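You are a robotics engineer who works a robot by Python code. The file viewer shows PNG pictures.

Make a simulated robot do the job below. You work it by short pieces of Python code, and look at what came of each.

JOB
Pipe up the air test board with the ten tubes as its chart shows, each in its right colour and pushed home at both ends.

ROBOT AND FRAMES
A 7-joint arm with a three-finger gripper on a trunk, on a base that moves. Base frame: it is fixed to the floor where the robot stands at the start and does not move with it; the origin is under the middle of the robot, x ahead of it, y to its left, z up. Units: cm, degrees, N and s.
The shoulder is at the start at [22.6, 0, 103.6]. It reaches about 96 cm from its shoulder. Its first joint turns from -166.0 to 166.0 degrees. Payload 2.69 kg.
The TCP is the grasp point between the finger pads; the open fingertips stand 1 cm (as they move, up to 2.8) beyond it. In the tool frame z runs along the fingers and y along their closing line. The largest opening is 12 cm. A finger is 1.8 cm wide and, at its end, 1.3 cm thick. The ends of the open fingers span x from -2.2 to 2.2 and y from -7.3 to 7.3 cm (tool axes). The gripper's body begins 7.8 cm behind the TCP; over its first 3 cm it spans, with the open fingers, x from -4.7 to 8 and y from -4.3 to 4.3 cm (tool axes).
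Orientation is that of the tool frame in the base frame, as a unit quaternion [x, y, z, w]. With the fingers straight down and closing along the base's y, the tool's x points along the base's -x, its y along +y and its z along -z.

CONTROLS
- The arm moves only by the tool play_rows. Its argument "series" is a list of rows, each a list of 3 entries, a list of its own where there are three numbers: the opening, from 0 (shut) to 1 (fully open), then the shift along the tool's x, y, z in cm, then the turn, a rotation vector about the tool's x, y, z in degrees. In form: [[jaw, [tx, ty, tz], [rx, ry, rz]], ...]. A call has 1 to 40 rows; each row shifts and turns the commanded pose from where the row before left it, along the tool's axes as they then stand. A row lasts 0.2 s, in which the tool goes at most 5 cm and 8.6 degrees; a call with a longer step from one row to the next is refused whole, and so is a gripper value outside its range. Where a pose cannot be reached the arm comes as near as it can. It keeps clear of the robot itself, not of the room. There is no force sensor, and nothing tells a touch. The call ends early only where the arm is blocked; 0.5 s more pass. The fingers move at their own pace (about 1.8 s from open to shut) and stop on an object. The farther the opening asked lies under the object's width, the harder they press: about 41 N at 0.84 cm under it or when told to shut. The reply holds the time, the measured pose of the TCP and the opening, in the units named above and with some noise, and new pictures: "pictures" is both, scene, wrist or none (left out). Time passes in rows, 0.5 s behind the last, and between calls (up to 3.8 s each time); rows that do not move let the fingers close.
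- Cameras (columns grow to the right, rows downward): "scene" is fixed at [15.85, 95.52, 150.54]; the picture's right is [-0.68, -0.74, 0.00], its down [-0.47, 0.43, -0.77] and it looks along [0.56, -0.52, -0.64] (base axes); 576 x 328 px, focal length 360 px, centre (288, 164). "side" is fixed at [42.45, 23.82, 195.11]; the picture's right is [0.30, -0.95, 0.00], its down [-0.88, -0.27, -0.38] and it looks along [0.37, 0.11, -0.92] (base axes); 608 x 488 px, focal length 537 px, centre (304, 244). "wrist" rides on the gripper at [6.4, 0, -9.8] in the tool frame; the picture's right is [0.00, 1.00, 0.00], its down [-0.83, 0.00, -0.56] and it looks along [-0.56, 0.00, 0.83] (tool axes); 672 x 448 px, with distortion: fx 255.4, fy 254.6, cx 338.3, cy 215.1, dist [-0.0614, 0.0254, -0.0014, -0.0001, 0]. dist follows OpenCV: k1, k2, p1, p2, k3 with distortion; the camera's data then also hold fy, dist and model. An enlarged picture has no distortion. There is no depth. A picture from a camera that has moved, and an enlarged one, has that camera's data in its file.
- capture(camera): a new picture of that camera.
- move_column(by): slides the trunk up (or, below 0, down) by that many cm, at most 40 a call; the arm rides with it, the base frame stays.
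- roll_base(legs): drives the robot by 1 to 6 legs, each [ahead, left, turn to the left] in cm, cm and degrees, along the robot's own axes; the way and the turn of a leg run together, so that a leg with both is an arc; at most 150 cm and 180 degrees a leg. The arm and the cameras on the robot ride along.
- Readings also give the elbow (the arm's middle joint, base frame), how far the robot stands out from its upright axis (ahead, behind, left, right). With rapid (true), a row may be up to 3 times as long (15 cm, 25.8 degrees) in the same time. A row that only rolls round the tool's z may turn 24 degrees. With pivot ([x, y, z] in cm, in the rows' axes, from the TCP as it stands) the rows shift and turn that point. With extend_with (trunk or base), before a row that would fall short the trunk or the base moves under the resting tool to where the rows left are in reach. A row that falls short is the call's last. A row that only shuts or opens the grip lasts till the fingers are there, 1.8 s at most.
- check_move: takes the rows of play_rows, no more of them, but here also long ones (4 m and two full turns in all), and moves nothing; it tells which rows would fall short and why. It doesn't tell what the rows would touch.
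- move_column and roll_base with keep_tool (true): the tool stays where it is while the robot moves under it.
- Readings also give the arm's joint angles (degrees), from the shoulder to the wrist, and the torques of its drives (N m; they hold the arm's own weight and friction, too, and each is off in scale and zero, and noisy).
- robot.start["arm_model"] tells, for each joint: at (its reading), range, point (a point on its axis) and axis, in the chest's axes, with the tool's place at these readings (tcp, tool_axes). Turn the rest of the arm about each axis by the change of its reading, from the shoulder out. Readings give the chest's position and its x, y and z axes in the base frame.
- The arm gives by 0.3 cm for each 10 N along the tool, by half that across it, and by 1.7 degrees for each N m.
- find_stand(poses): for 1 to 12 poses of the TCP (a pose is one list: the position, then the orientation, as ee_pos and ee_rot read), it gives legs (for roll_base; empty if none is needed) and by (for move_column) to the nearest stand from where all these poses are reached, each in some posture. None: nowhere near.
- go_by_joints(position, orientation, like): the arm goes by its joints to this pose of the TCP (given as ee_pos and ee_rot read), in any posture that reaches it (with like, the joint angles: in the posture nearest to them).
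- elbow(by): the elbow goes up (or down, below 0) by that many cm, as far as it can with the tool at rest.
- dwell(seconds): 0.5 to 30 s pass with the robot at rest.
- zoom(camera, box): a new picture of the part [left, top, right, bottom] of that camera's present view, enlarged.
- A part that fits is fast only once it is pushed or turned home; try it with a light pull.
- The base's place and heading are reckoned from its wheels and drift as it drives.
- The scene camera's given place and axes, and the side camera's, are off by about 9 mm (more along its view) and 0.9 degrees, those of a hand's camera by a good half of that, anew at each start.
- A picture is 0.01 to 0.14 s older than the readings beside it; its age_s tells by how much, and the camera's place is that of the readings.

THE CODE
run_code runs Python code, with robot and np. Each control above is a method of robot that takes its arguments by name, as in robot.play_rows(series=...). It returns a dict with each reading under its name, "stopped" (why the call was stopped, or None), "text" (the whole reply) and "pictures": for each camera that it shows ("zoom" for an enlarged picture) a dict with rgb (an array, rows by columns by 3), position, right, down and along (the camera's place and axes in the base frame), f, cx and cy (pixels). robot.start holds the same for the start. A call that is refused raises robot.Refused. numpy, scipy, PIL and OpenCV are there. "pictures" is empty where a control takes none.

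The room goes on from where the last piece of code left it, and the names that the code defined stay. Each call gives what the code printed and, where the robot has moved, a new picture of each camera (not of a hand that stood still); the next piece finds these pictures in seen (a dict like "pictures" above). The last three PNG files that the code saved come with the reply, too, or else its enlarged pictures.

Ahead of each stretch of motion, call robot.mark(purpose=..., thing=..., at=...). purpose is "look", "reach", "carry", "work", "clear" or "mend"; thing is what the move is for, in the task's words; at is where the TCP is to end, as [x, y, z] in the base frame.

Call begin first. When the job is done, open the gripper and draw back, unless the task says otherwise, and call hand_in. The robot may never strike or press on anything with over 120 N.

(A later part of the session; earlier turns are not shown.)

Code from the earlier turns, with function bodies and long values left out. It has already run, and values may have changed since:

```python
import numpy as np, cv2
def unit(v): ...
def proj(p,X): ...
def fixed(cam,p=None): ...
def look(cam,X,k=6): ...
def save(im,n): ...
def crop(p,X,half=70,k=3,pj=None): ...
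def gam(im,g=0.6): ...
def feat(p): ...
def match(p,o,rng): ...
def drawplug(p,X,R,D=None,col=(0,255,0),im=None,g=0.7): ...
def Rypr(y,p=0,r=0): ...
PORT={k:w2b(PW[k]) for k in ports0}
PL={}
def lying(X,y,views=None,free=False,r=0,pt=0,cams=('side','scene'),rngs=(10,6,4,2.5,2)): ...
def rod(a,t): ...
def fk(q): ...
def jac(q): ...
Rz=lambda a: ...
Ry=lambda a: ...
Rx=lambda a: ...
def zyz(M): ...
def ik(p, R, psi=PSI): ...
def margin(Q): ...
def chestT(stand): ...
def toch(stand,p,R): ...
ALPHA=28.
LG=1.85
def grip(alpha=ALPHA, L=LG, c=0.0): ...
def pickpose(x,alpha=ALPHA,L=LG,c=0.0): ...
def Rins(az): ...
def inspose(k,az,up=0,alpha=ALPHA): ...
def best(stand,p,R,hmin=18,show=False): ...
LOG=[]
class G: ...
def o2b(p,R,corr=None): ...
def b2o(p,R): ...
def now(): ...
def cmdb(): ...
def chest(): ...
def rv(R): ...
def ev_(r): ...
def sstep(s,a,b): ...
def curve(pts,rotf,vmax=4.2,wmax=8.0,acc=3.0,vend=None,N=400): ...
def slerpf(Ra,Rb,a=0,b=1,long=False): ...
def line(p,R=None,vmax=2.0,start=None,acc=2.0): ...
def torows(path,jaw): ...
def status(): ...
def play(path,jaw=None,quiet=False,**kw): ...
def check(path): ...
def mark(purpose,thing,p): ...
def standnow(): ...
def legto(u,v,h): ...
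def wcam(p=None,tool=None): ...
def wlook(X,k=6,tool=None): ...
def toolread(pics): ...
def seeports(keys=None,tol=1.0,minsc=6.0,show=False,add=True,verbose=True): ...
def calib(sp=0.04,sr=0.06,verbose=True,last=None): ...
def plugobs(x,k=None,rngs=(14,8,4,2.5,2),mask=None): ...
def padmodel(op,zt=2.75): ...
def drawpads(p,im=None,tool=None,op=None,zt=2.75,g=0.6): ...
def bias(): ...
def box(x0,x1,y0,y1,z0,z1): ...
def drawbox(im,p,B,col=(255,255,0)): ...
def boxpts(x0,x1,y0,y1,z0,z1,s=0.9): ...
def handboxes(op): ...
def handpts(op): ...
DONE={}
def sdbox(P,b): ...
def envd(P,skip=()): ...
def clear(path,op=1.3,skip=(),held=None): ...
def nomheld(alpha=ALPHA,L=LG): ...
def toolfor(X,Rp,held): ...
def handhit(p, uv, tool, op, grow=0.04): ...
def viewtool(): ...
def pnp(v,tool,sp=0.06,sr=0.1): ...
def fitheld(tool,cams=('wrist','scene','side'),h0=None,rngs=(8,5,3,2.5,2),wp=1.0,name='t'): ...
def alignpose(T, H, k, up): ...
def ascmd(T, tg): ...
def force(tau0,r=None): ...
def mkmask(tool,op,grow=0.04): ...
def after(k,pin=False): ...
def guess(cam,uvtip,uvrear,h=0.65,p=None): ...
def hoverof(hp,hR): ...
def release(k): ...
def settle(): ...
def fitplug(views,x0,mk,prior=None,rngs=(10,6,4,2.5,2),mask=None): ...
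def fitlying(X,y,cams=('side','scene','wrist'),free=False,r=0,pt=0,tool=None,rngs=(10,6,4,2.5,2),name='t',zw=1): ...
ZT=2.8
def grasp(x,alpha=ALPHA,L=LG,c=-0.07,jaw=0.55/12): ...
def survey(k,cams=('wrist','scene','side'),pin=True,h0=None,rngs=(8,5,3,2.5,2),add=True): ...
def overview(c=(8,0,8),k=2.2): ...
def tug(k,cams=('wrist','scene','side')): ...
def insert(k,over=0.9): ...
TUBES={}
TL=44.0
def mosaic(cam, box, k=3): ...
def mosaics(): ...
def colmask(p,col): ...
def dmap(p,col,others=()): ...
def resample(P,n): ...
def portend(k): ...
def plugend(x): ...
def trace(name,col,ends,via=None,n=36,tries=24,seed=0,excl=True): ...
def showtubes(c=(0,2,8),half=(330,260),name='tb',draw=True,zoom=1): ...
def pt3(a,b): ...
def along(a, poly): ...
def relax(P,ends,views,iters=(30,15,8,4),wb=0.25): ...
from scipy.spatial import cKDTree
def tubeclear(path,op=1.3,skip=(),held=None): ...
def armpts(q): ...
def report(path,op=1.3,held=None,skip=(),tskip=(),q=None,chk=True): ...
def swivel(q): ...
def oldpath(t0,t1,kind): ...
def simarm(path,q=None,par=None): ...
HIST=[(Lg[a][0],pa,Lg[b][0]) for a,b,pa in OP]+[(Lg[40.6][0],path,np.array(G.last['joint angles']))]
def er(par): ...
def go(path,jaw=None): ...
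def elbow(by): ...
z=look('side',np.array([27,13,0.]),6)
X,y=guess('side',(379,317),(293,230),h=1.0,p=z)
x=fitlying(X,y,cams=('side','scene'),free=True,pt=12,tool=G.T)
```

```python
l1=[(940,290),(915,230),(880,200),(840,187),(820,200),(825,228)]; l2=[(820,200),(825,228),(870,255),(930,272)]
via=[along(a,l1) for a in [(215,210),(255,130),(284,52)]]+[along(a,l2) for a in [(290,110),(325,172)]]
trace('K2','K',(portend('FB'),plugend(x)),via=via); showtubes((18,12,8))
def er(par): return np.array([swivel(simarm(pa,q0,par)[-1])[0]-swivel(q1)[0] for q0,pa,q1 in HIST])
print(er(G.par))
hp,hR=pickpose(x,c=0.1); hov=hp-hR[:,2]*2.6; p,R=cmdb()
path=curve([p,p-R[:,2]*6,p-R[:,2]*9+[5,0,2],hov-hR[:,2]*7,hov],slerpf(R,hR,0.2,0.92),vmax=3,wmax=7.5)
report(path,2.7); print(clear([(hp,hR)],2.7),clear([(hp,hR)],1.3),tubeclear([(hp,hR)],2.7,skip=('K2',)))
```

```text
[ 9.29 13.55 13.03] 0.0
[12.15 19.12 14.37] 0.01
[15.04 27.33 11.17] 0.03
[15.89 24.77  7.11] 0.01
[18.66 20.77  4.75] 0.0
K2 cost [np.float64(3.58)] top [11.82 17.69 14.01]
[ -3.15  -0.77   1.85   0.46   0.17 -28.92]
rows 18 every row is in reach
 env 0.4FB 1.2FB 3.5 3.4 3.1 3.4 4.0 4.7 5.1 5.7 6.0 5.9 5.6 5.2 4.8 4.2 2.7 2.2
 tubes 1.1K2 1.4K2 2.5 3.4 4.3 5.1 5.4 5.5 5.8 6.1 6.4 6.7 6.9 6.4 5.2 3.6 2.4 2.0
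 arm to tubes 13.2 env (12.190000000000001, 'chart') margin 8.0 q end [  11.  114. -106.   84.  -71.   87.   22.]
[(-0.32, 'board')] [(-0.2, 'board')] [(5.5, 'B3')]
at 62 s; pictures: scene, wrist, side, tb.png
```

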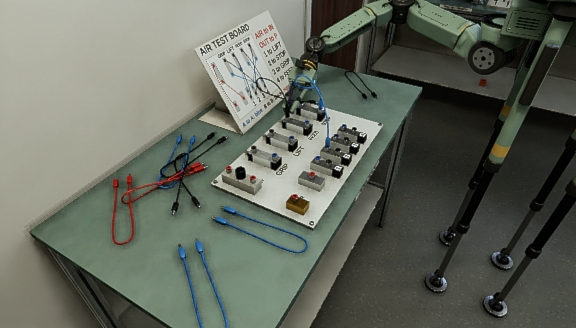

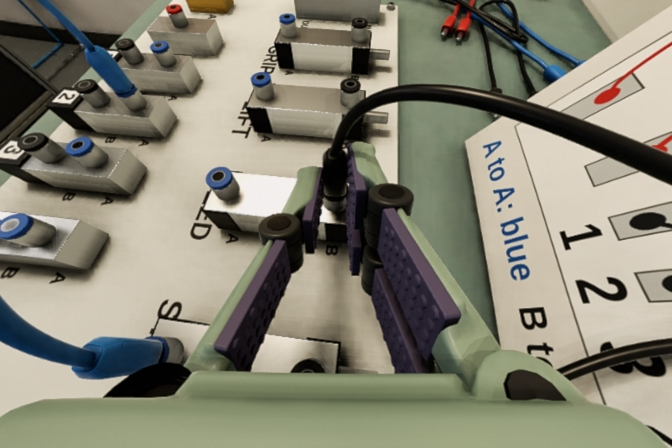

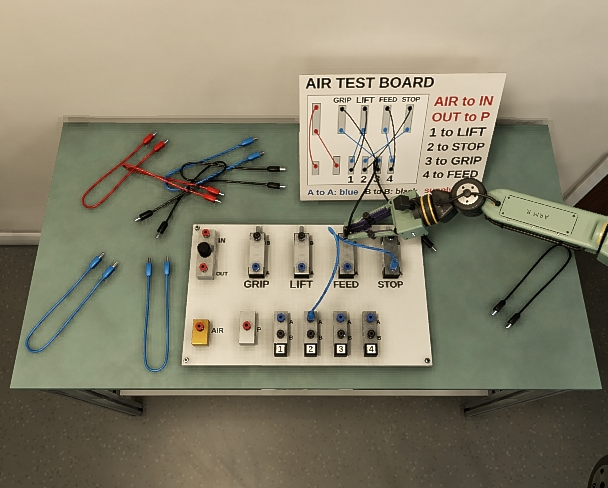

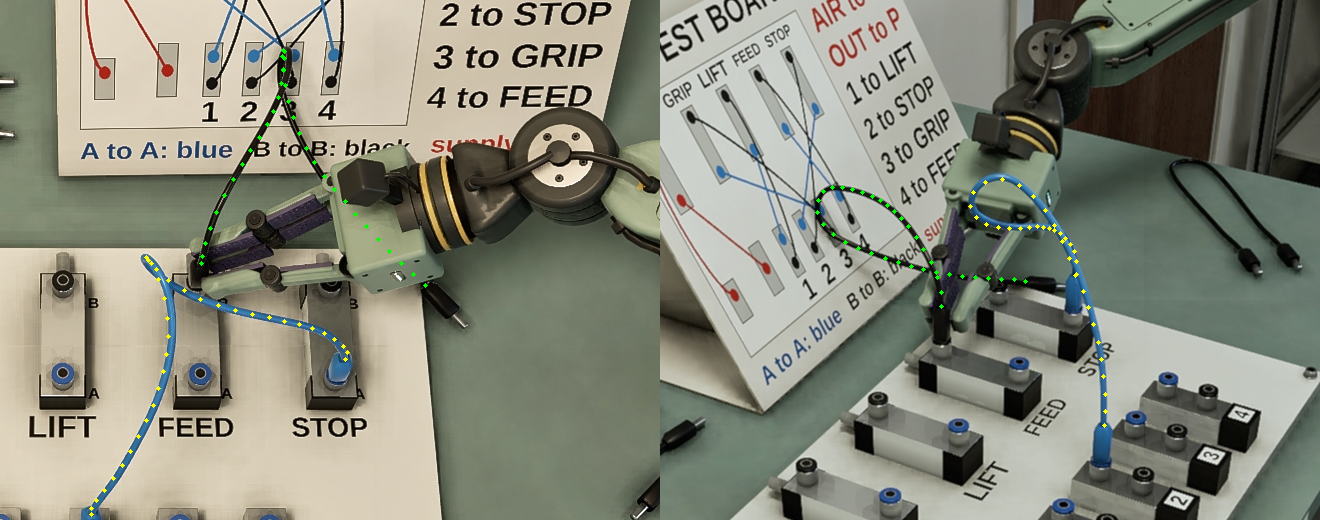

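```python
def report(path,op=1.3,held=None,skip=(),tskip=(),q=None,chk=True):
    e=clear(path,op,skip,held); t=tubeclear(path,op,tskip); TP=cKDTree(np.vstack([P for k,P in TUBES.items()]))
    print('rows',len(path),check(path) if chk else ''); print(' env',' '.join('%.1f%s'%(a,b if a<2 else '') for a,b in e)); print(' tubes',' '.join('%.1f%s'%(a,b if a<2 else '') for a,b in t))
    for par in (np.array([0.3,0.3,0.3,0,-9.]),G.par):
        Q=simarm(path,q,par); A=[armpts(x) for x in Q]
        print(' arm to tubes',round(min(TP.query(a)[0].min() for a in A)-4.5,1),'env',min((round(envd(a)[0]-5,1),envd(a)[1]) for a in A),'margin',margin(Q).min().round(0),'q end',Q[-1].round(0),'elbow',round(swivel(Q[-1])[1]))
    return Q[-1]
G.thing='black tube, plug in FEED B'; release('FB')
G.thing='black tube, plug for valve 4 B'; mark('reach',G.thing,hp); go(path); HIST.append(G.lastmove)
T=settle(); x=fitlying(x[:3],x[3],pt=x[4],r=x[5],free=True,tool=T)
save(gam(wlook(x[:3],3,G.T)['rgb']),'t2')
```

```text
t 66.6 tcp [26.54 10.99  6.72] err [-0.11 -0.15  0.01] [-0.17  0.03  0.15] open 2.69 q [  11.  110. -101.   84.  -75.   91.   23.] tau [-0.52 17.54  7.29 -1.8  -0.26  0.43 -0.19] stop None
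swivel, elbow h [68. 34.]
pnp [-0.11 -0.03  0.03  0.01  0.01 -0.01] res 0.0027799495357875266
plug [ 28.42  10.98   0.57 -43.2   15.02  11.63] hand off [0.01 0.02 0.01] sd [0.01 0.01 0.02 0.15 0.42 0.8 ] rms 0.43
at 67 s; pictures: scene, wrist, side, t.png, t2.png
```

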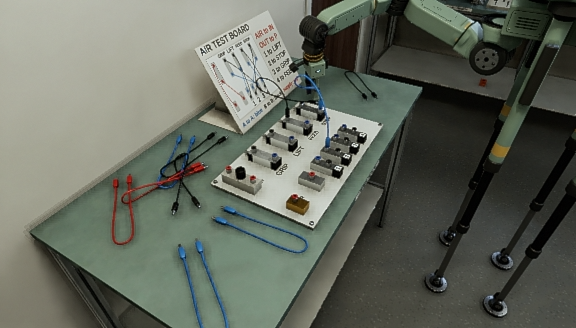

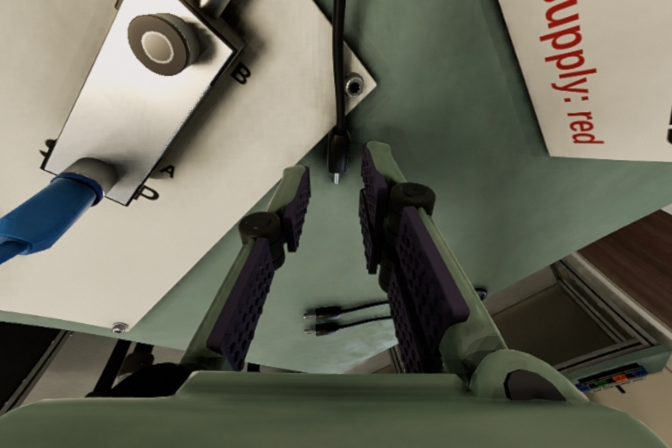

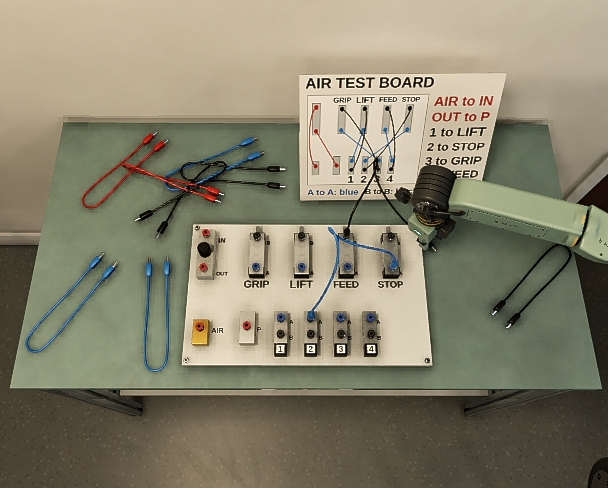

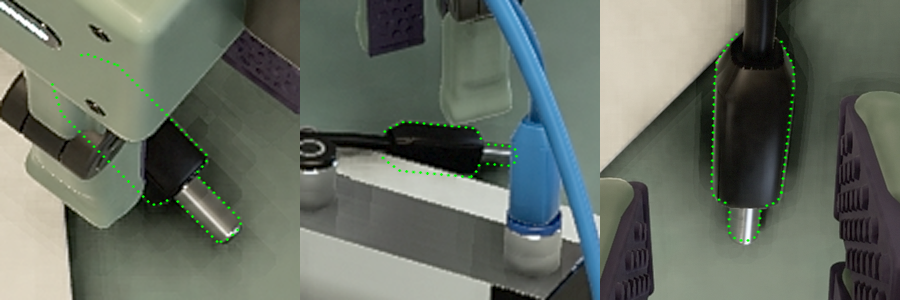

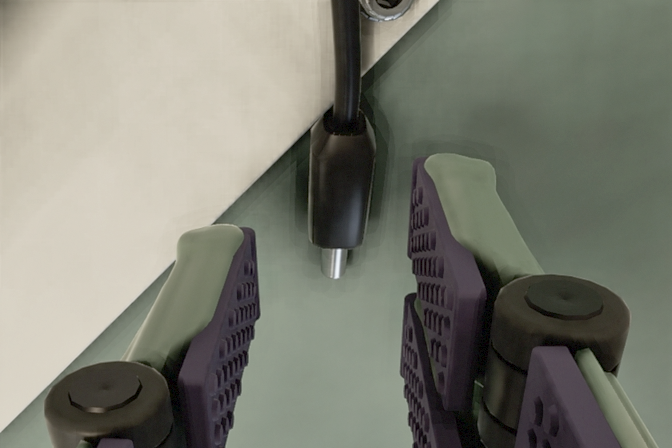

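```python
x=fitlying(np.r_[x[:2],0.63],-45,pt=14,r=0,free=True,tool=T,zw=60,cams=('side','wrist'))
for r in (0,-5,-10):
    for L in (1.85,1.7):
        for c in (0,0.08):
            xx=x.copy(); xx[5]=r; hp,hR=pickpose(xx,L=L,c=c); print(r,L,c,clear([(hp,hR)],2.7),clear([(hp,hR)],2.0),clear([(hp,hR)],1.3))
```

```text
plug [ 28.4   10.94   0.63 -43.76  12.62   9.22] hand off [ 0.02 -0.   -0.  ] sd [0.01 0.01 0.01 0.17 0.55 0.77] rms 0.34
0 1.85 0 [(-0.19, 'board')] [(-0.19, 'board')] [(-0.19, 'board')]
0 1.85 0.08 [(-0.12, 'board')] [(-0.12, 'board')] [(-0.12, 'board')]
0 1.7 0 [(-0.23, 'board')] [(-0.23, 'board')] [(-0.11, 'board')]
0 1.7 0.08 [(-0.15, 'board')] [(-0.15, 'board')] [(-0.1, 'board')]
-5 1.85 0 [(-0.04, 'board')] [(-0.04, 'board')] [(-0.03, 'board')]
-5 1.85 0.08 [(0.03, 'board')] [(0.04, 'board')] [(0.04, 'board')]
-5 1.7 0 [(-0.04, 'board')] [(-0.04, 'board')] [(-0.07, 'board')]
-5 1.7 0.08 [(0.02, 'board')] [(0.01, 'board')] [(0.01, 'board')]
-10 1.85 0 [(0.1, 'board')] [(0.12, 'board')] [(0.13, 'board')]
-10 1.85 0.08 [(0.18, 'board')] [(0.19, 'board')] [(0.2, 'board')]
-10 1.7 0 [(0.08, 'board')] [(0.08, 'board')] [(0.09, 'board')]
-10 1.7 0.08 [(0.16, 'board')] [(0.16, 'board')] [(0.17, 'board')]
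at 67 s; pictures: t.png
```

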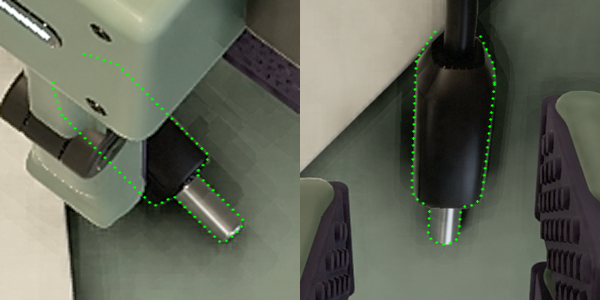

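```python
TIP=np.array([0,0,2.8])
def tipcurve(a,mids,b,rotf,**kw):
    # the curve is laid for the fingertips' middle
    pa=curve([a[0]+a[1]@TIP,*mids,b[0]+b[1]@TIP],rotf,**kw); return [(p-R@TIP,R) for p,R in pa]
def grasp(x,alpha=ALPHA,L=LG,c=-0.07,jaw=0.55/12,dry=False):
    hp,hR=pickpose(x,alpha,L,c); tg,tR=ascmd(G.T,(hp,hR)); p,R=cmdb(); up=Rypr(*x[3:6])[:,2]
    path=tipcurve((p,R),[tg+tR@TIP-hR[:,2]*0.4+up*1.0],(tg,tR),slerpf(R,tR,0,0.7),vmax=0.9,acc=2,wmax=6)
    if dry: return path
    mark('reach',G.thing,hp); play(path,quiet=True); play([path[-1]],jaw)
    G.held=nomheld(alpha,L)
    tp,tR=now(); c=tp+tR@(G.held[0]-G.held[1][:,0]*.8); save(gam(wlook(c,5)['rgb']),'g')
x[5]=-7; grasp(x,c=0.02)
p,R=cmdb()
for az in (80,95,110):
    gp,gR=toolfor(PORT['4B']+[0,0,2.3],Rins(az),G.held)
    path=curve([p,p+[0,0,12],np.array([26,-2,27.]),gp+[2,-3,13],gp+[0,0,4],gp],slerpf(R,gR,0.1,0.8),vmax=3.2,wmax=7.5); report(path,held=G.held,tskip=('K2',))
```

```text
t 69.7 tcp [27.37 12.26  4.03] err [ 0.02 -0.13  0.02] [-0.09  0.12 -0.03] open 1.35 q [   8.  102. -101.   66.  -66.   99.    8.] tau [-0.04 20.34  6.61 -0.65  0.44  0.75 -0.19] stop None
rows 27 would fall short: row 20, 21 (row 20: joint 2, 6 at its end (1 is at the shoulder); short by 1.7 cm and 4.0 degrees; another posture of the arm reaches the last pose; with extend_with the robot looks for a place from which the rows are in reach)
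 env 0.2board 1.5board 4.0 6.7 8.0 8.2 8.6 9.2 9.9 10.4 10.9 11.4 11.9 12.3 12.9 13.4 14.0 14.5 15.1 15.1 13.6 11.3 8.4 5.5 3.0 1.44B 0.94B
 tubes 8.9 9.3 9.4 8.8 8.4 8.2 8.2 8.3 8.6 8.9 9.3 9.7 10.3 10.8 11.4 12.0 12.6 13.2 13.8 14.0 13.3 12.3 11.0 10.2 10.1 10.3 10.4
 arm to tubes 13.0 env (12.1, 'chart') margin 0.0 q end [ -29.  122. -113.  119. -102.  110.  149.] elbow 40
 arm to tubes 13.0 env (12.1, 'chart') margin 0.0 q end [ -30.  124. -115.  119. -100.  108.  150.] elbow 41
rows 26 every row is in reach
 env 0.2board 1.5board 4.0 6.7 8.0 8.2 8.7 9.3 9.9 10.4 11.0 11.5 12.0 12.5 13.1 13.7 14.3 15.0 15.2 13.7 11.3 8.5 5.5 3.0 1.44B 0.94B
 tubes 8.9 9.3 9.4 8.8 8.3 8.2 8.1 8.3 8.6 9.0 9.5 10.0 10.6 11.2 11.9 12.6 13.3 14.0 14.1 13.5 12.5 11.3 10.4 10.3 10.5 10.6
 arm to tubes 13.0 env (12.1, 'chart') margin 0.0 q end [ -21.  123. -109.  131. -113.  105.  144.] elbow 41
 arm to tubes 13.0 env (12.1, 'chart') margin 0.0 q end [ -19.  119. -107.  131. -115.  108.  142.] elbow 39
rows 25 every row is in reach
 env 0.2board 1.6board 4.1 6.8 8.0 8.2 8.8 9.5 10.0 10.5 11.1 11.6 12.2 12.8 13.5 14.1 14.8 15.2 13.8 11.5 8.6 5.6 3.0 1.44B 0.94B
 tubes 8.9 9.3 9.4 8.8 8.3 8.1 8.1 8.4 8.7 9.2 9.7 10.4 11.1 11.8 12.6 13.4 14.2 14.4 13.9 12.9 11.7 10.8 10.6 10.8 10.9
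 arm to tubes 13.0 env (12.1, 'chart') margin 0.0 q end [ -10.  123. -105.  141. -126.   97.  136.] elbow 41
 arm to tubes 13.0 env (12.1, 'chart') margin 4.0 q end [  -8.  113. -100.  141. -131.  106.  129.] elbow 35
at 70 s; pictures: scene, wrist, side, g.png
```

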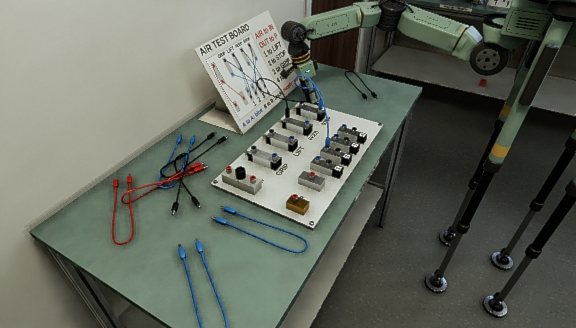

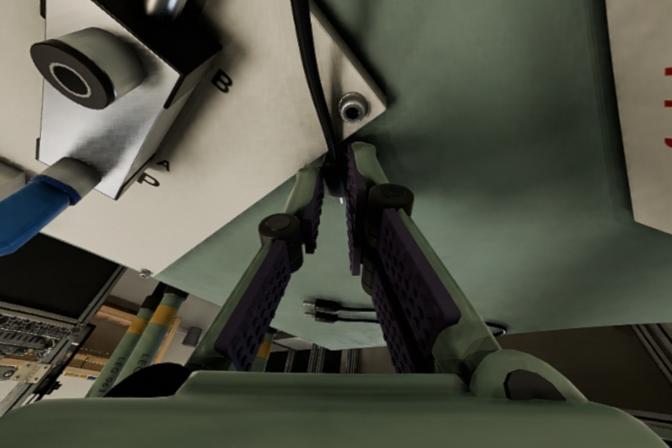

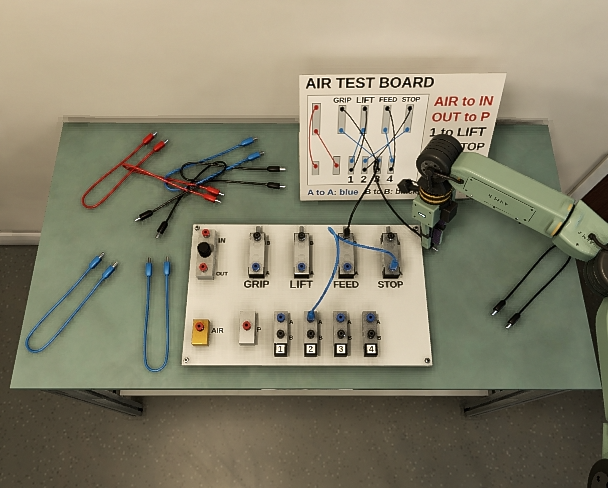

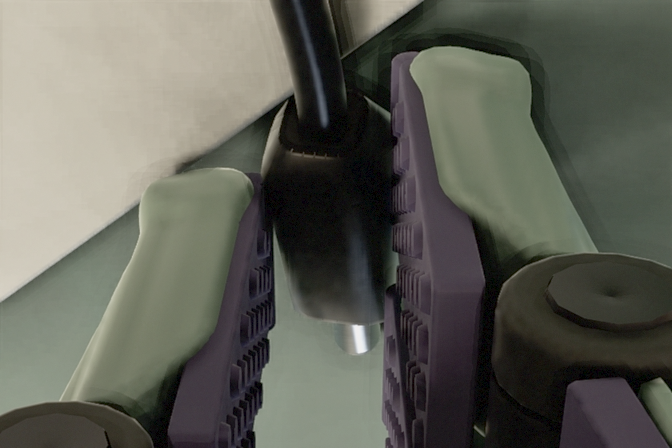

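```python
T=settle(); G.usepin=True
h0=(G.held[0]+G.held[1]@[0,0.15,0],G.held[1]@ev_([10,-3,6]))
H=fitheld(T,h0=h0,wp=0.4,rngs=(10,6,4,2.5,2))
def heldinfo(H):
    g=nomheld(); print('vs nominal: shift',g[1].T@(H[0]-g[0]),'rot',rv(g[1].T@H[1]))
    for nm,c in [('thumb corner',(0.9,-0.65,ZT)),('rear finger inner',(0.42,0.65,ZT)),('rear finger outer',(2.22,0.65,ZT)),('front finger inner',(-0.42,0.65,ZT))]: print(' ',nm,H[1].T@(np.array(c)-H[0]),end='')
    print()
heldinfo(H); heldinfo(nomheld())
```

```text
pnp [ 0.    0.05 -0.06 -0.01 -0.02  0.02] res 0.0023033659027377985
held [0.06 0.09 0.13 0.37 4.9  0.75] sd [0.01 0.01 0.01 1.03 0.22 0.15] rms 0.46
vs nominal: shift [0.04 0.22 0.15] rot [10.08  1.83  7.18]
  thumb corner [-1.99 -0.65 -0.11]  rear finger inner [-1.4   0.6  -0.09]  rear finger outer [-2.96  0.65 -0.99]  front finger inner [-0.68  0.58  0.33]
vs nominal: shift [0. 0. 0.] rot [0. 0. 0.]
  thumb corner [-1.85 -0.65 -0.03]  rear finger inner [-1.43  0.65  0.2 ]  rear finger outer [-3.02  0.65 -0.65]  front finger inner [-0.68  0.65  0.59]
at 70 s; pictures: t.png
```

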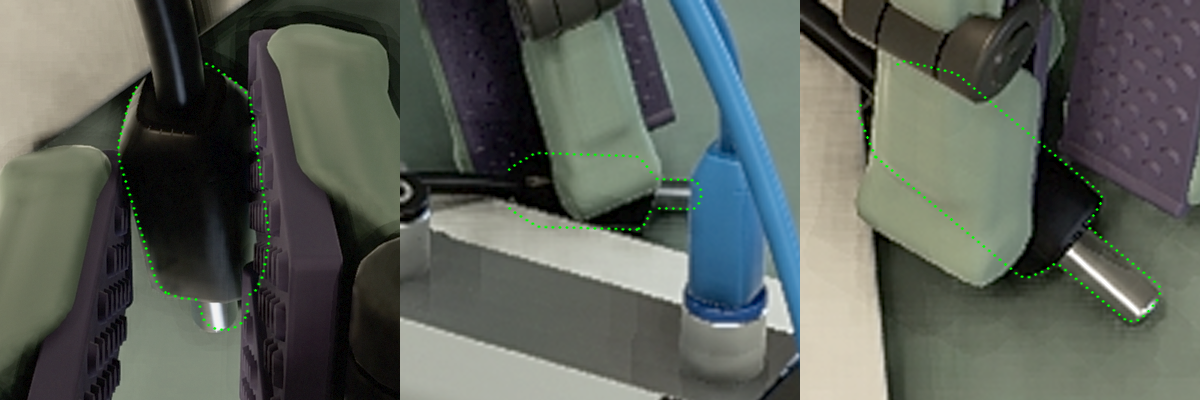

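```python
G.held=H; p,R=cmdb()
gp,gR=toolfor(PORT['4B']+[0,0,2.4],Rins(103),(H[0],nomheld()[1]@ev_([0,1,4])))
path=curve([p,p+[0,0,12],np.array([25,-1,25.]),gp+[1,-2,11],gp+[0,0,4],gp],slerpf(R,gR,0.1,0.8),vmax=3.2,wmax=7.5); report(path,held=G.held,tskip=('K2',))
assert 'every row' in check(path)
mark('carry','black tube, plug to valve 4 B',gp); go(path)
T,H=survey('4B',rngs=(12,8,5,3,2)); heldinfo(H); overview((12,3,10))
```

```text
rows 24 every row is in reach
 env 0.3board 1.7board 4.2 7.0 7.8 7.9 8.3 8.8 9.3 9.6 9.9 10.2 10.6 11.0 11.6 12.2 13.0 13.0 11.4 8.8 5.8 3.1 1.54B 1.04B
 tubes 8.9 9.3 9.4 8.7 8.2 7.9 7.7 7.7 7.8 8.0 8.4 8.8 9.3 9.9 10.6 11.4 12.2 12.5 11.9 11.0 10.2 10.1 10.4 10.5
 arm to tubes 13.0 env (12.1, 'chart') margin 1.0 q end [ -13.  123. -105.  137. -121.   99.  142.] elbow 41
 arm to tubes 13.0 env (12.1, 'chart') margin 2.0 q end [ -10.  112.  -99.  137. -128.  109.  135.] elbow 35
t 74.8 tcp [ 13.51 -12.76  10.32] err [-0.14  0.05  0.2 ] [-0.32 -0.06 -0.17] open 1.35 q [ -10.  112. -100.  137. -127.  108.  135.] tau [ 0.5  11.92  5.94  0.36 -1.24  1.35 -0.11] stop None
swivel, elbow h [66. 35.]
['OUT', 'GB', 'GA', 'LB', 'LA', 'FA', 'SB', 'P', '1A', '1B', '2B', '3A', '3B']
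pnp [ 0.03 -0.01 -0.05  0.02  0.02  0.03] res 0.007918601045942747
held [ 0.03 -0.06  0.03 -1.43 -1.04 -1.32] sd [0.01 0.   0.01 0.67 0.17 0.11] rms 0.41
face [-0.03 -0.01  2.33] tip [ 0.01 -0.02  0.95] dir [ 0.03 -0.01 -1.  ] true-cmd [ 0.02  0.03 -0.03]
vs nominal: shift [0.08 0.17 0.16] rot [8.7  0.82 5.79]
  thumb corner [-2.   -0.64 -0.11]  rear finger inner [-1.45  0.63 -0.07]  rear finger outer [-3.02  0.66 -0.94]  front finger inner [-0.71  0.62  0.33]
at 75 s; pictures: scene, wrist, side, t.png, v1.png, v2.png
```

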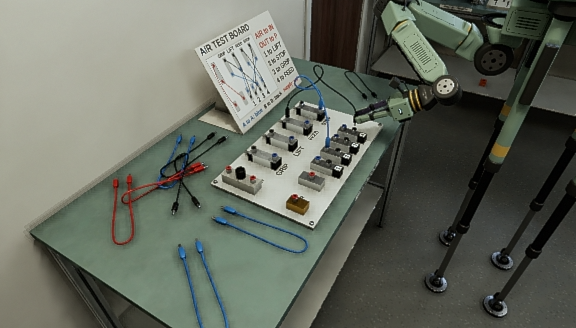

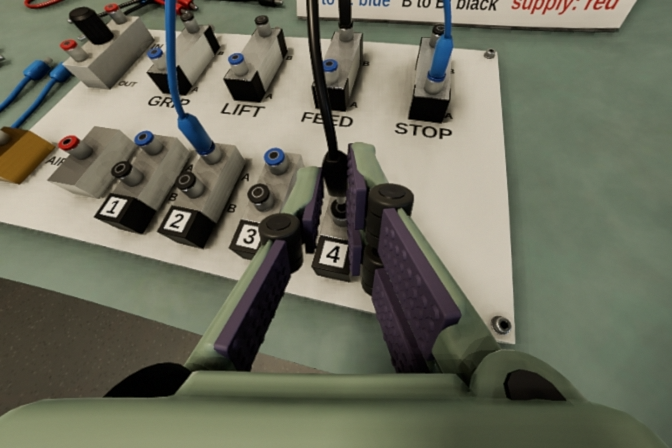

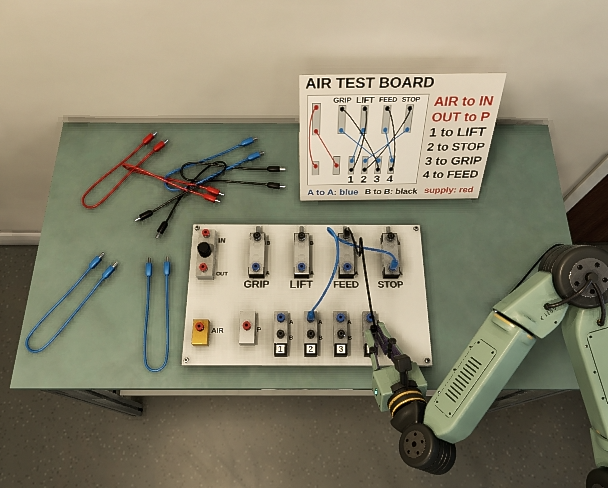

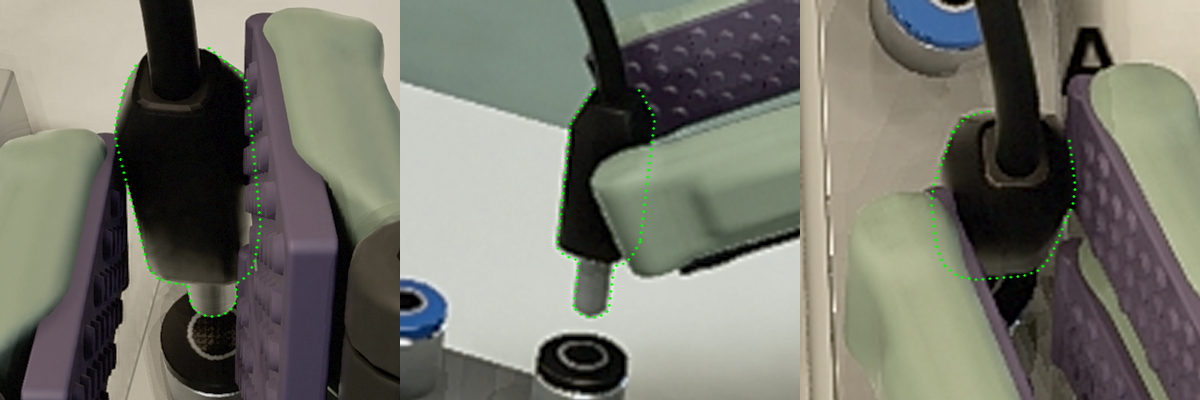

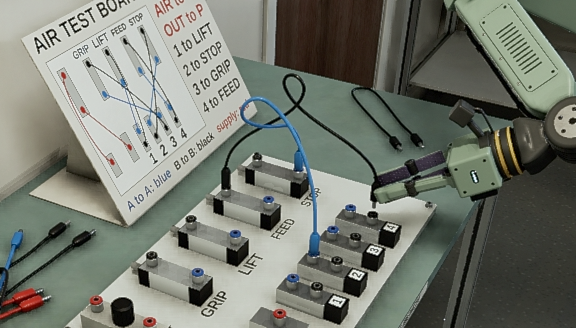

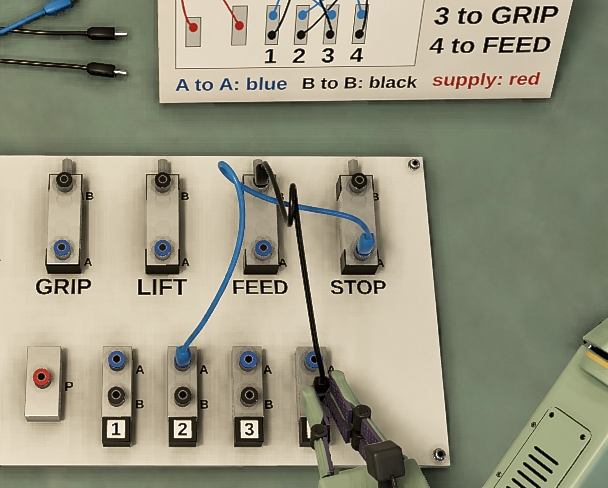

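```python
print(clear([alignpose(G.T,G.H,'4B',0)],skip=('4B',)))
if insert('4B'):
    f=tug('4B'); DONE['4B']='K2b'
    mosaics(); trace('B3','B',(portend('SA'),portend('2A')),tries=0); TUBES.pop('K2'); trace('K2','K',(portend('FB'),portend('4B')),tries=40); showtubes((12,2,10))
```

```text
[(0.42, 'v13')]
stage1 face 0.55 F [ 3.44  1.1  10.02]
stage2 face 0.11 F [ 3.3   0.45 22.38]
pull F [-0.73  1.09 -5.01] face by reading 0.22
['OUT', 'LA', 'FA', 'P', '1A', '1B', '2B', '3A', '3B']
pnp [-0.08  0.   -0.08 -0.02  0.11  0.05] res 0.004797501199770147
held [ 0.02 -0.03 -0.04 -0.49  0.78 -0.59] sd [0.01 0.01 0.01 0.7  0.22 0.21] rms 0.35
face [0.01 0.01 0.  ] tip [-0.01  0.03 -1.38] dir [-0.01  0.01 -1.  ] true-cmd [ 0.06  0.   -0.31]
B3 cost [np.float64(2.01)] top [ 4.51  4.15 22.88]
K2 cost [np.float64(4.2), np.float64(4.26), np.float64(4.76), np.float64(4.8)] top [ 7.09 -2.22 23.64]
at 79 s; pictures: scene, wrist, side, t.png, tb.png
```

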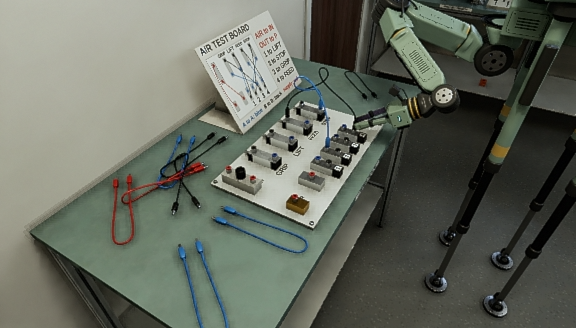

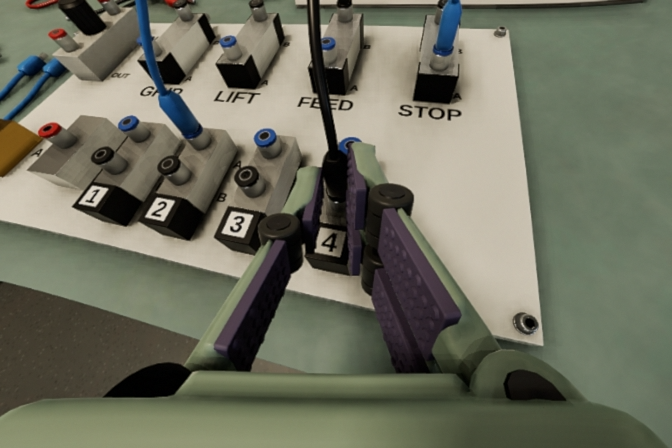

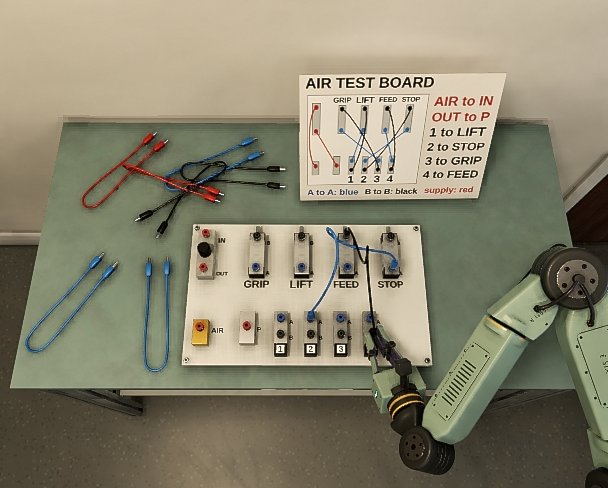

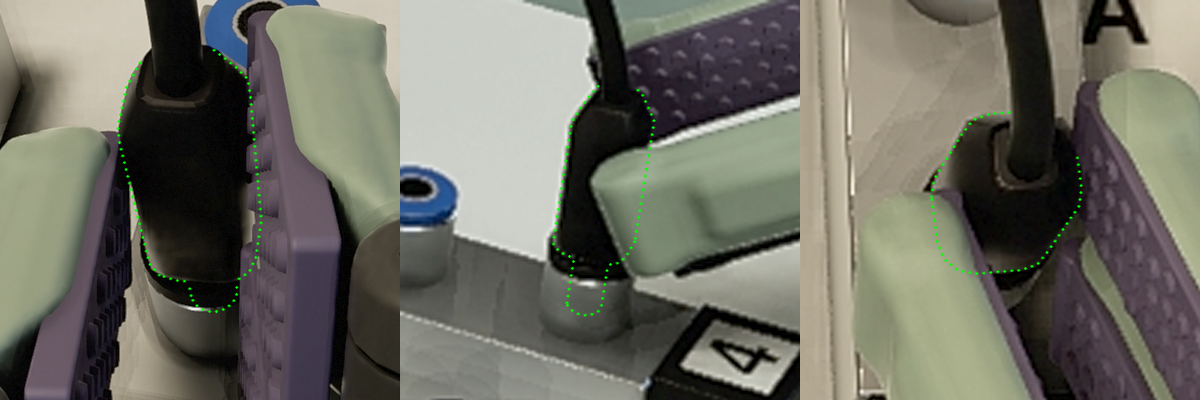

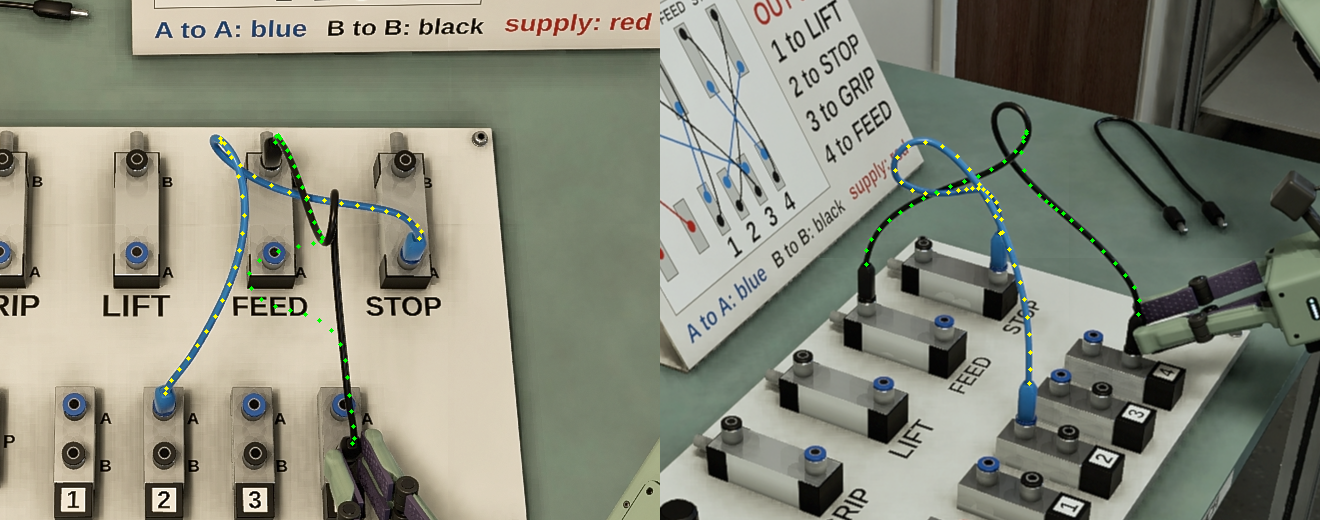

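```python
def trace(name,col,ends,via=None,n=36,tries=24,seed=0,excl=True,keep=True):
    oth=[P for k,P in TUBES.items() if k!=name and k[0]==col] if excl else []
    views=[(p,dmap(p,col,oth)) for p in G.M.values()]; rng=np.random.default_rng(seed); res=[]
    (a,ta),(b,tb)=ends; inits=[]
    if name in TUBES and via is None and keep: res.append(relax(resample(TUBES[name],n),ends,views,iters=(12,6,3)))
    for i in range(tries if via is None else 1):
        if via is None:
            h=np.sqrt(max(TL**2*0.8-np.sum((a-b)**2),20))/2; e=unit(b-a); s=unit(np.cross(e,[0,0,1])); an=rng.normal()*0.7
            up=np.cos(an)*np.cross(s,e)+np.sin(an)*s; tw=rng.uniform(-np.pi,np.pi); m=(a+b)/2+h*up*(1-0.15*(1-np.cos(tw)))+e*rng.normal()*2; w=(np.cos(tw)*e+np.sin(tw)*np.cross(e,up))*2
            pts=[m-w-up*2,m-w*.7,m+up*.8,m+w*.7,m+w-up*2]
        else: pts=via
        inits.append(resample(np.array([a,a+ta*3,*pts,b+tb*3,b],float),n))
    for P in inits: res.append(relax(P,ends,views,iters=(16,8,5,3) if via is None else (12,6,3)))
    res.sort(key=lambda r:r[1]); TUBES[name]=res[0][0]; P=res[0][0]; print(name,'cost',[round(float(r[1]),2) for r in res[:4]],'top',P[P[:,2].argmax()])
    return P
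trace('K2','K',(portend('FB'),portend('4B')),tries=50); showtubes((12,2,10))
hp,hR=pickpose(PL['K1b']); hov=hoverof(hp,hR); p,R=cmdb()
path=curve([p,p-R[:,2]*5+[0,0,1],p+[12,-4,8],hov+[-4,-3,10],hov-hR[:,2]*3+[0,0,3],hov],slerpf(R,hR,0.1,0.9),vmax=4,wmax=8)
q=report(path,2.7)
for az in (140,150):
    gp,gR=toolfor(PORT['SB']+[0,0,2.3],Rins(az),nomheld())
    p2=curve([hp,hp+[1,3,11],np.array([38,10,17.]),gp+[3,0,5],gp],slerpf(hR,gR,0.05,0.8),vmax=3,wmax=7.8); report(p2,q=q,chk=False,held=nomheld())
```

```text
K2 cost [3.47, 4.2, 4.22, 4.46] top [10.63  1.05 23.78]
rows 22 would fall short: row 4, 5, 6 (row 4: joint 4, 6 at its end (1 is at the shoulder); short by 0.9 cm and 1.0 degrees; another posture of the arm reaches the last pose; with extend_with the robot looks for a place from which the rows are in reach)
 env 0.54B 1.44B 3.7 5.7 7.5 9.1 9.8 10.4 11.1 11.7 11.9 12.2 12.4 12.3 12.0 11.7 11.2 10.3 8.2 5.2 3.3 2.7
 tubes 1.1K2 1.7K2 3.7 5.8 7.6 9.2 10.7 12.1 13.5 14.9 16.2 17.6 19.0 20.4 21.2 22.0 22.8 23.8 25.0 25.6 25.8 25.8
 arm to tubes 19.9 env (10.9, 'table') margin 0.0 q end [ 56.  67. -66. 118. -71. 112. 114.] elbow 9
 arm to tubes 19.9 env (18.3, 'table') margin 0.0 q end [ 62.  86. -79. 118. -61.  94. 106.] elbow 20
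rows 26 
 env 0.5table 1.9table 4.0 5.8 7.1 8.2 9.0 9.6 10.0 10.4 10.7 10.9 11.1 11.2 11.3 11.5 11.6 11.7 11.7 11.1 9.5 7.1 4.5 2.5 1.3SB 0.9SB
 tubes 25.4 25.6 25.6 25.0 24.4 23.8 23.2 22.5 21.8 21.1 20.3 19.5 18.7 17.9 17.0 16.0 15.0 13.9 12.7 11.3 9.6 7.5 5.7 4.3 3.3 3.0
 arm to tubes 18.3 env (9.2, 'table') margin 16.0 q end [  40.   74.  -82.  126. -136.   54.   40.] elbow 12
 arm to tubes 18.3 env (14.6, 'table') margin 16.0 q end [  41.   85.  -88.  126. -137.   46.   51.] elbow 19
rows 27 
 env 0.5table 1.9table 3.9 5.7 7.0 8.0 8.8 9.5 9.9 10.3 10.6 10.8 11.0 11.2 11.3 11.4 11.6 11.7 11.8 11.6 11.0 9.5 7.0 4.5 2.5 1.3SB 0.9SB
 tubes 25.4 25.6 25.6 25.0 24.5 23.9 23.3 22.6 22.0 21.3 20.6 19.9 19.2 18.4 17.6 16.8 15.9 14.9 13.9 12.7 11.3 9.7 7.6 5.8 4.8 4.3 4.0
 arm to tubes 19.3 env (7.4, 'table') margin 19.0 q end [  42.   69.  -78.  121. -120.   51.   18.] elbow 10
 arm to tubes 19.3 env (14.4, 'table') margin 17.0 q end [  44.   84.  -87.  121. -119.   37.   30.] elbow 19
at 79 s; pictures: scene, wrist, side, tb.png
```

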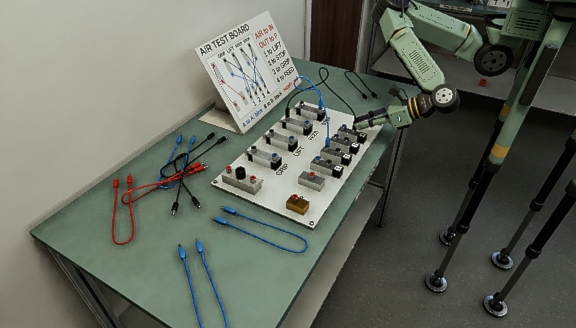

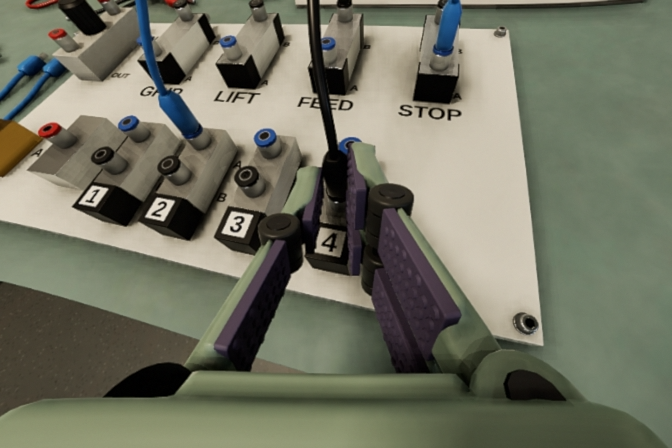

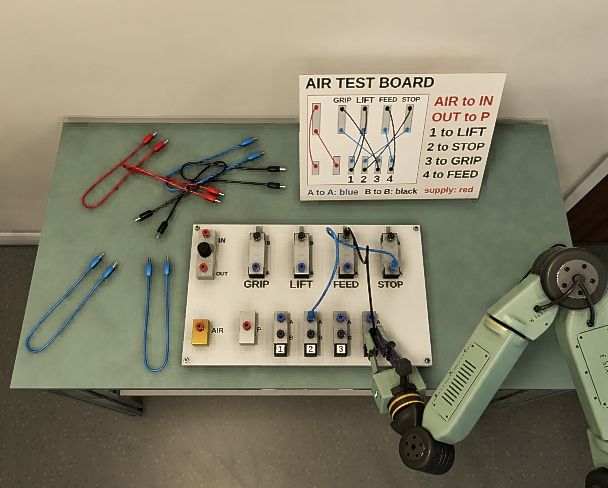

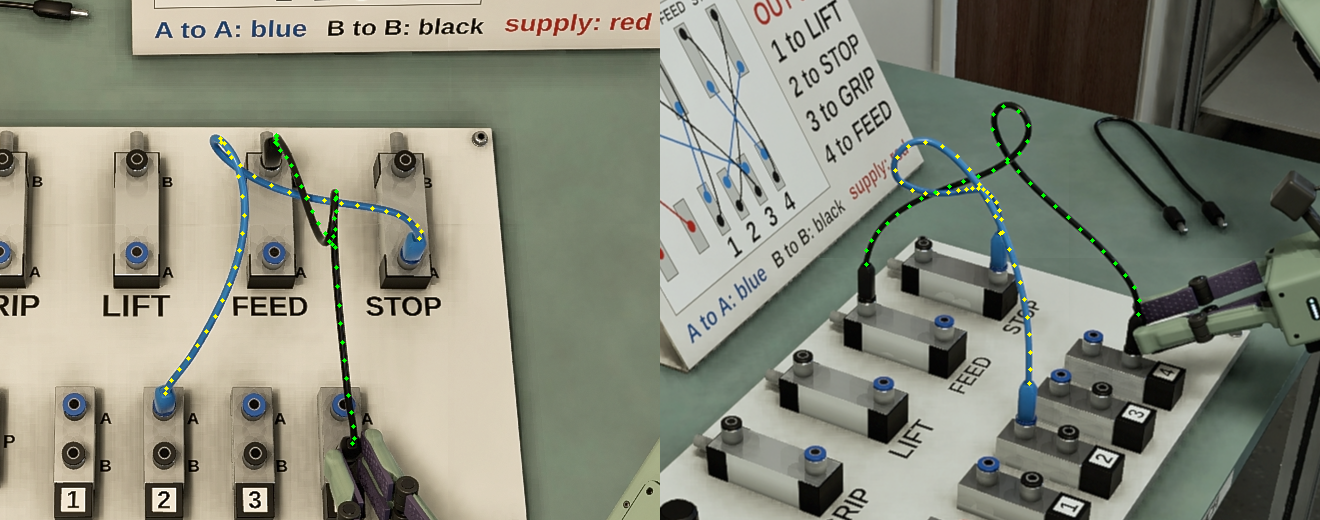

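```python
path=curve([p,p-R[:,2]*3.5+[0,0,1],p+[3,-2,8],p+[16,2,12],hov-hR[:,2]*3+[0,0,6],hov],slerpf(R,hR,0.04,0.85),vmax=4,wmax=8)
q=report(path,2.7)
assert 'every row' in check(path)
G.thing='black tube, plug in valve 4 B'; release('4B')
G.thing='black tube, plug for STOP B'; mark('reach',G.thing,hp); go(path); HIST.append(G.lastmove)
T=settle(); x=fitlying(PL['K1b'][:3],PL['K1b'][3],tool=T)
gp,gR=toolfor(PORT['SB']+[0,0,2.3],Rins(142),nomheld())
p2=curve([hp,hp+[1,3,11],np.array([38,10,17.]),gp+[3,0,5],gp],slerpf(hR,gR,0.05,0.8),vmax=3,wmax=7.8); report(p2,held=nomheld())
```

```text
rows 22 every row is in reach
 env 0.54B 1.44B 3.2 5.0 6.4 7.8 9.1 10.4 11.7 13.0 13.9 14.5 14.7 14.3 13.8 13.3 12.4 11.0 8.3 5.2 3.3 2.7
 tubes 1.1K2 1.6K2 3.0 4.2 5.4 6.7 8.1 9.6 11.0 12.5 13.9 15.4 16.9 18.0 19.0 20.1 21.3 22.8 24.5 25.4 25.7 25.8
 arm to tubes 19.9 env (11.5, 'table') margin 4.0 q end [ 56.  68. -67. 118. -71. 111. 114.] elbow 10
 arm to tubes 19.9 env (18.3, 'table') margin 2.0 q end [ 63.  98. -87. 118. -54.  84.  99.] elbow 27
t 84.5 tcp [45.91 -4.9   6.23] err [ 0.05 -0.    0.06] [-0.13  0.05 -0.24] open 2.7 q [ 61.  83. -76. 118. -62.  98. 108.] tau [ 0.27 13.6   7.25  1.54  0.98 -0.11 -0.13] stop None
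swivel, elbow h [103.  18.]
plug [  43.73   -6.92    0.65 -136.31   -0.03    0.02] hand off [-0.   -0.1   0.03] sd [0.01 0.01 0.   0.1  0.09 0.1 ] rms 0.48
rows 26 every row is in reach
 env 0.5table 1.9table 4.0 5.8 7.1 8.2 9.0 9.6 10.0 10.4 10.7 10.9 11.1 11.2 11.4 11.5 11.6 11.7 11.7 11.1 9.6 7.2 4.6 2.5 1.3SB 0.9SB
 tubes 25.4 25.6 25.6 25.0 24.4 23.8 23.1 22.5 21.8 21.1 20.3 19.5 18.7 17.9 17.0 16.1 15.1 14.0 12.8 11.4 9.7 7.5 5.7 4.4 3.5 3.2
 arm to tubes 18.5 env (7.3, 'table') margin 16.0 q end [  40.   71.  -79.  125. -132.   56.   34.] elbow 11
 arm to tubes 18.5 env (13.0, 'table') margin 14.0 q end [  41.   83.  -85.  125. -132.   47.   45.] elbow 18
at 85 s; pictures: scene, wrist, side, t.png
```

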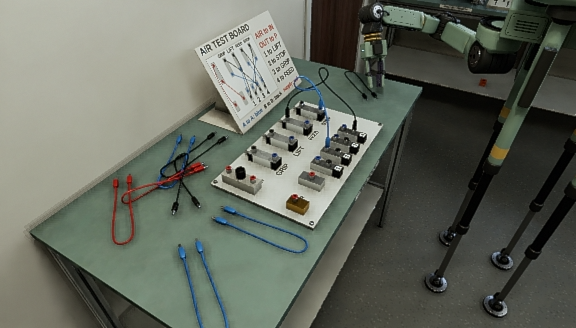

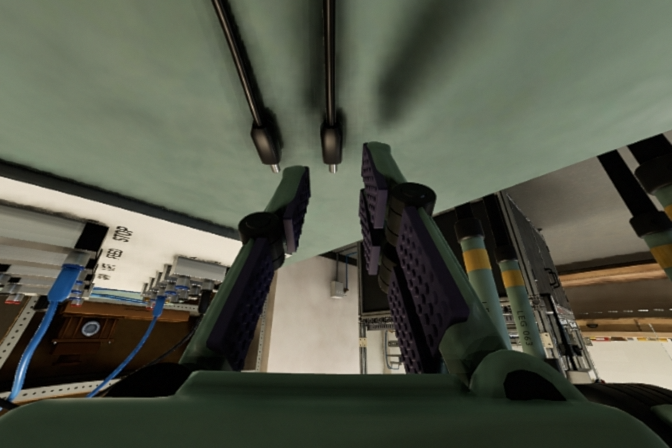

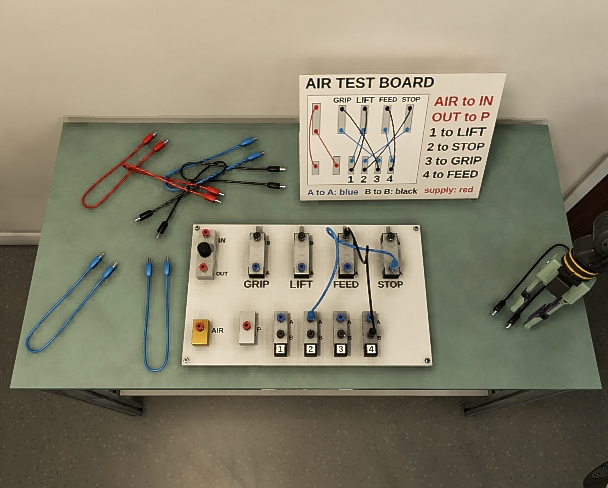

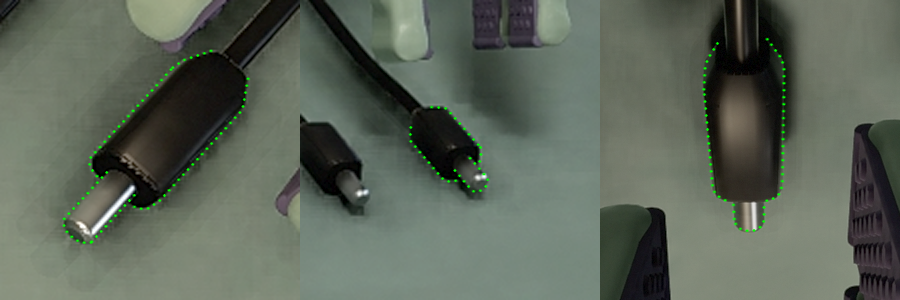

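```python
grasp(x); assert 1.1<G.last['opening']<1.5
p,R=cmdb(); gp,gR=toolfor(PORT['SB']+[0,0,2.3],Rins(142),G.held)
path=curve([p,p+[1,3,11],np.array([38,10,17.]),gp+[3,0,5],gp],slerpf(R,gR,0.05,0.8),vmax=3,wmax=7.8)
mark('carry','black tube, plug to STOP B',gp); go(path); HIST.append(G.lastmove)
T,H=survey('SB'); heldinfo(H); overview((25,6,8))
```

```text
t 87.1 tcp [45.2  -5.2   3.64] err [-0.02 -0.13  0.16] [-0.11  0.04  0.02] open 1.33 q [ 61.  82. -80. 118. -65.  96. 107.] tau [ 0.25 12.68  7.64  1.43  0.99 -0.17 -0.24] stop None
t 92.8 tcp [20.67  9.67 10.28] err [-0.    0.   -0.05] [-0.13 -0.06 -0.17] open 1.33 q [  39.   70.  -78.  125. -132.   57.   33.] tau [ 0.26 12.48  7.89  2.68 -0.62 -1.5  -0.23] stop None
swivel, elbow h [114.  10.]
['GA', 'LB', 'LA', 'FA', '4A']
pnp [-0.15  0.06  0.17  0.02  0.04  0.02] res 0.004977079680605994
held [-0.04 -0.06  0.13  0.4  -0.91  0.36] sd [0.01 0.   0.01 0.57 0.14 0.1 ] rms 0.43
face [ 0.04 -0.15  2.24] tip [ 0.06 -0.16  0.86] dir [ 0.02 -0.01 -1.  ] true-cmd [-0.03 -0.02 -0.1 ]
vs nominal: shift [-0.04 -0.06  0.13] rot [ 0.4  -0.91  0.36]
  thumb corner [-1.81 -0.58 -0.13]  rear finger inner [-1.38  0.72  0.08]  rear finger outer [-2.98  0.73 -0.74]  front finger inner [-0.63  0.72  0.46]
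at 93 s; pictures: scene, wrist, side, t.png, v1.png, v2.png
```

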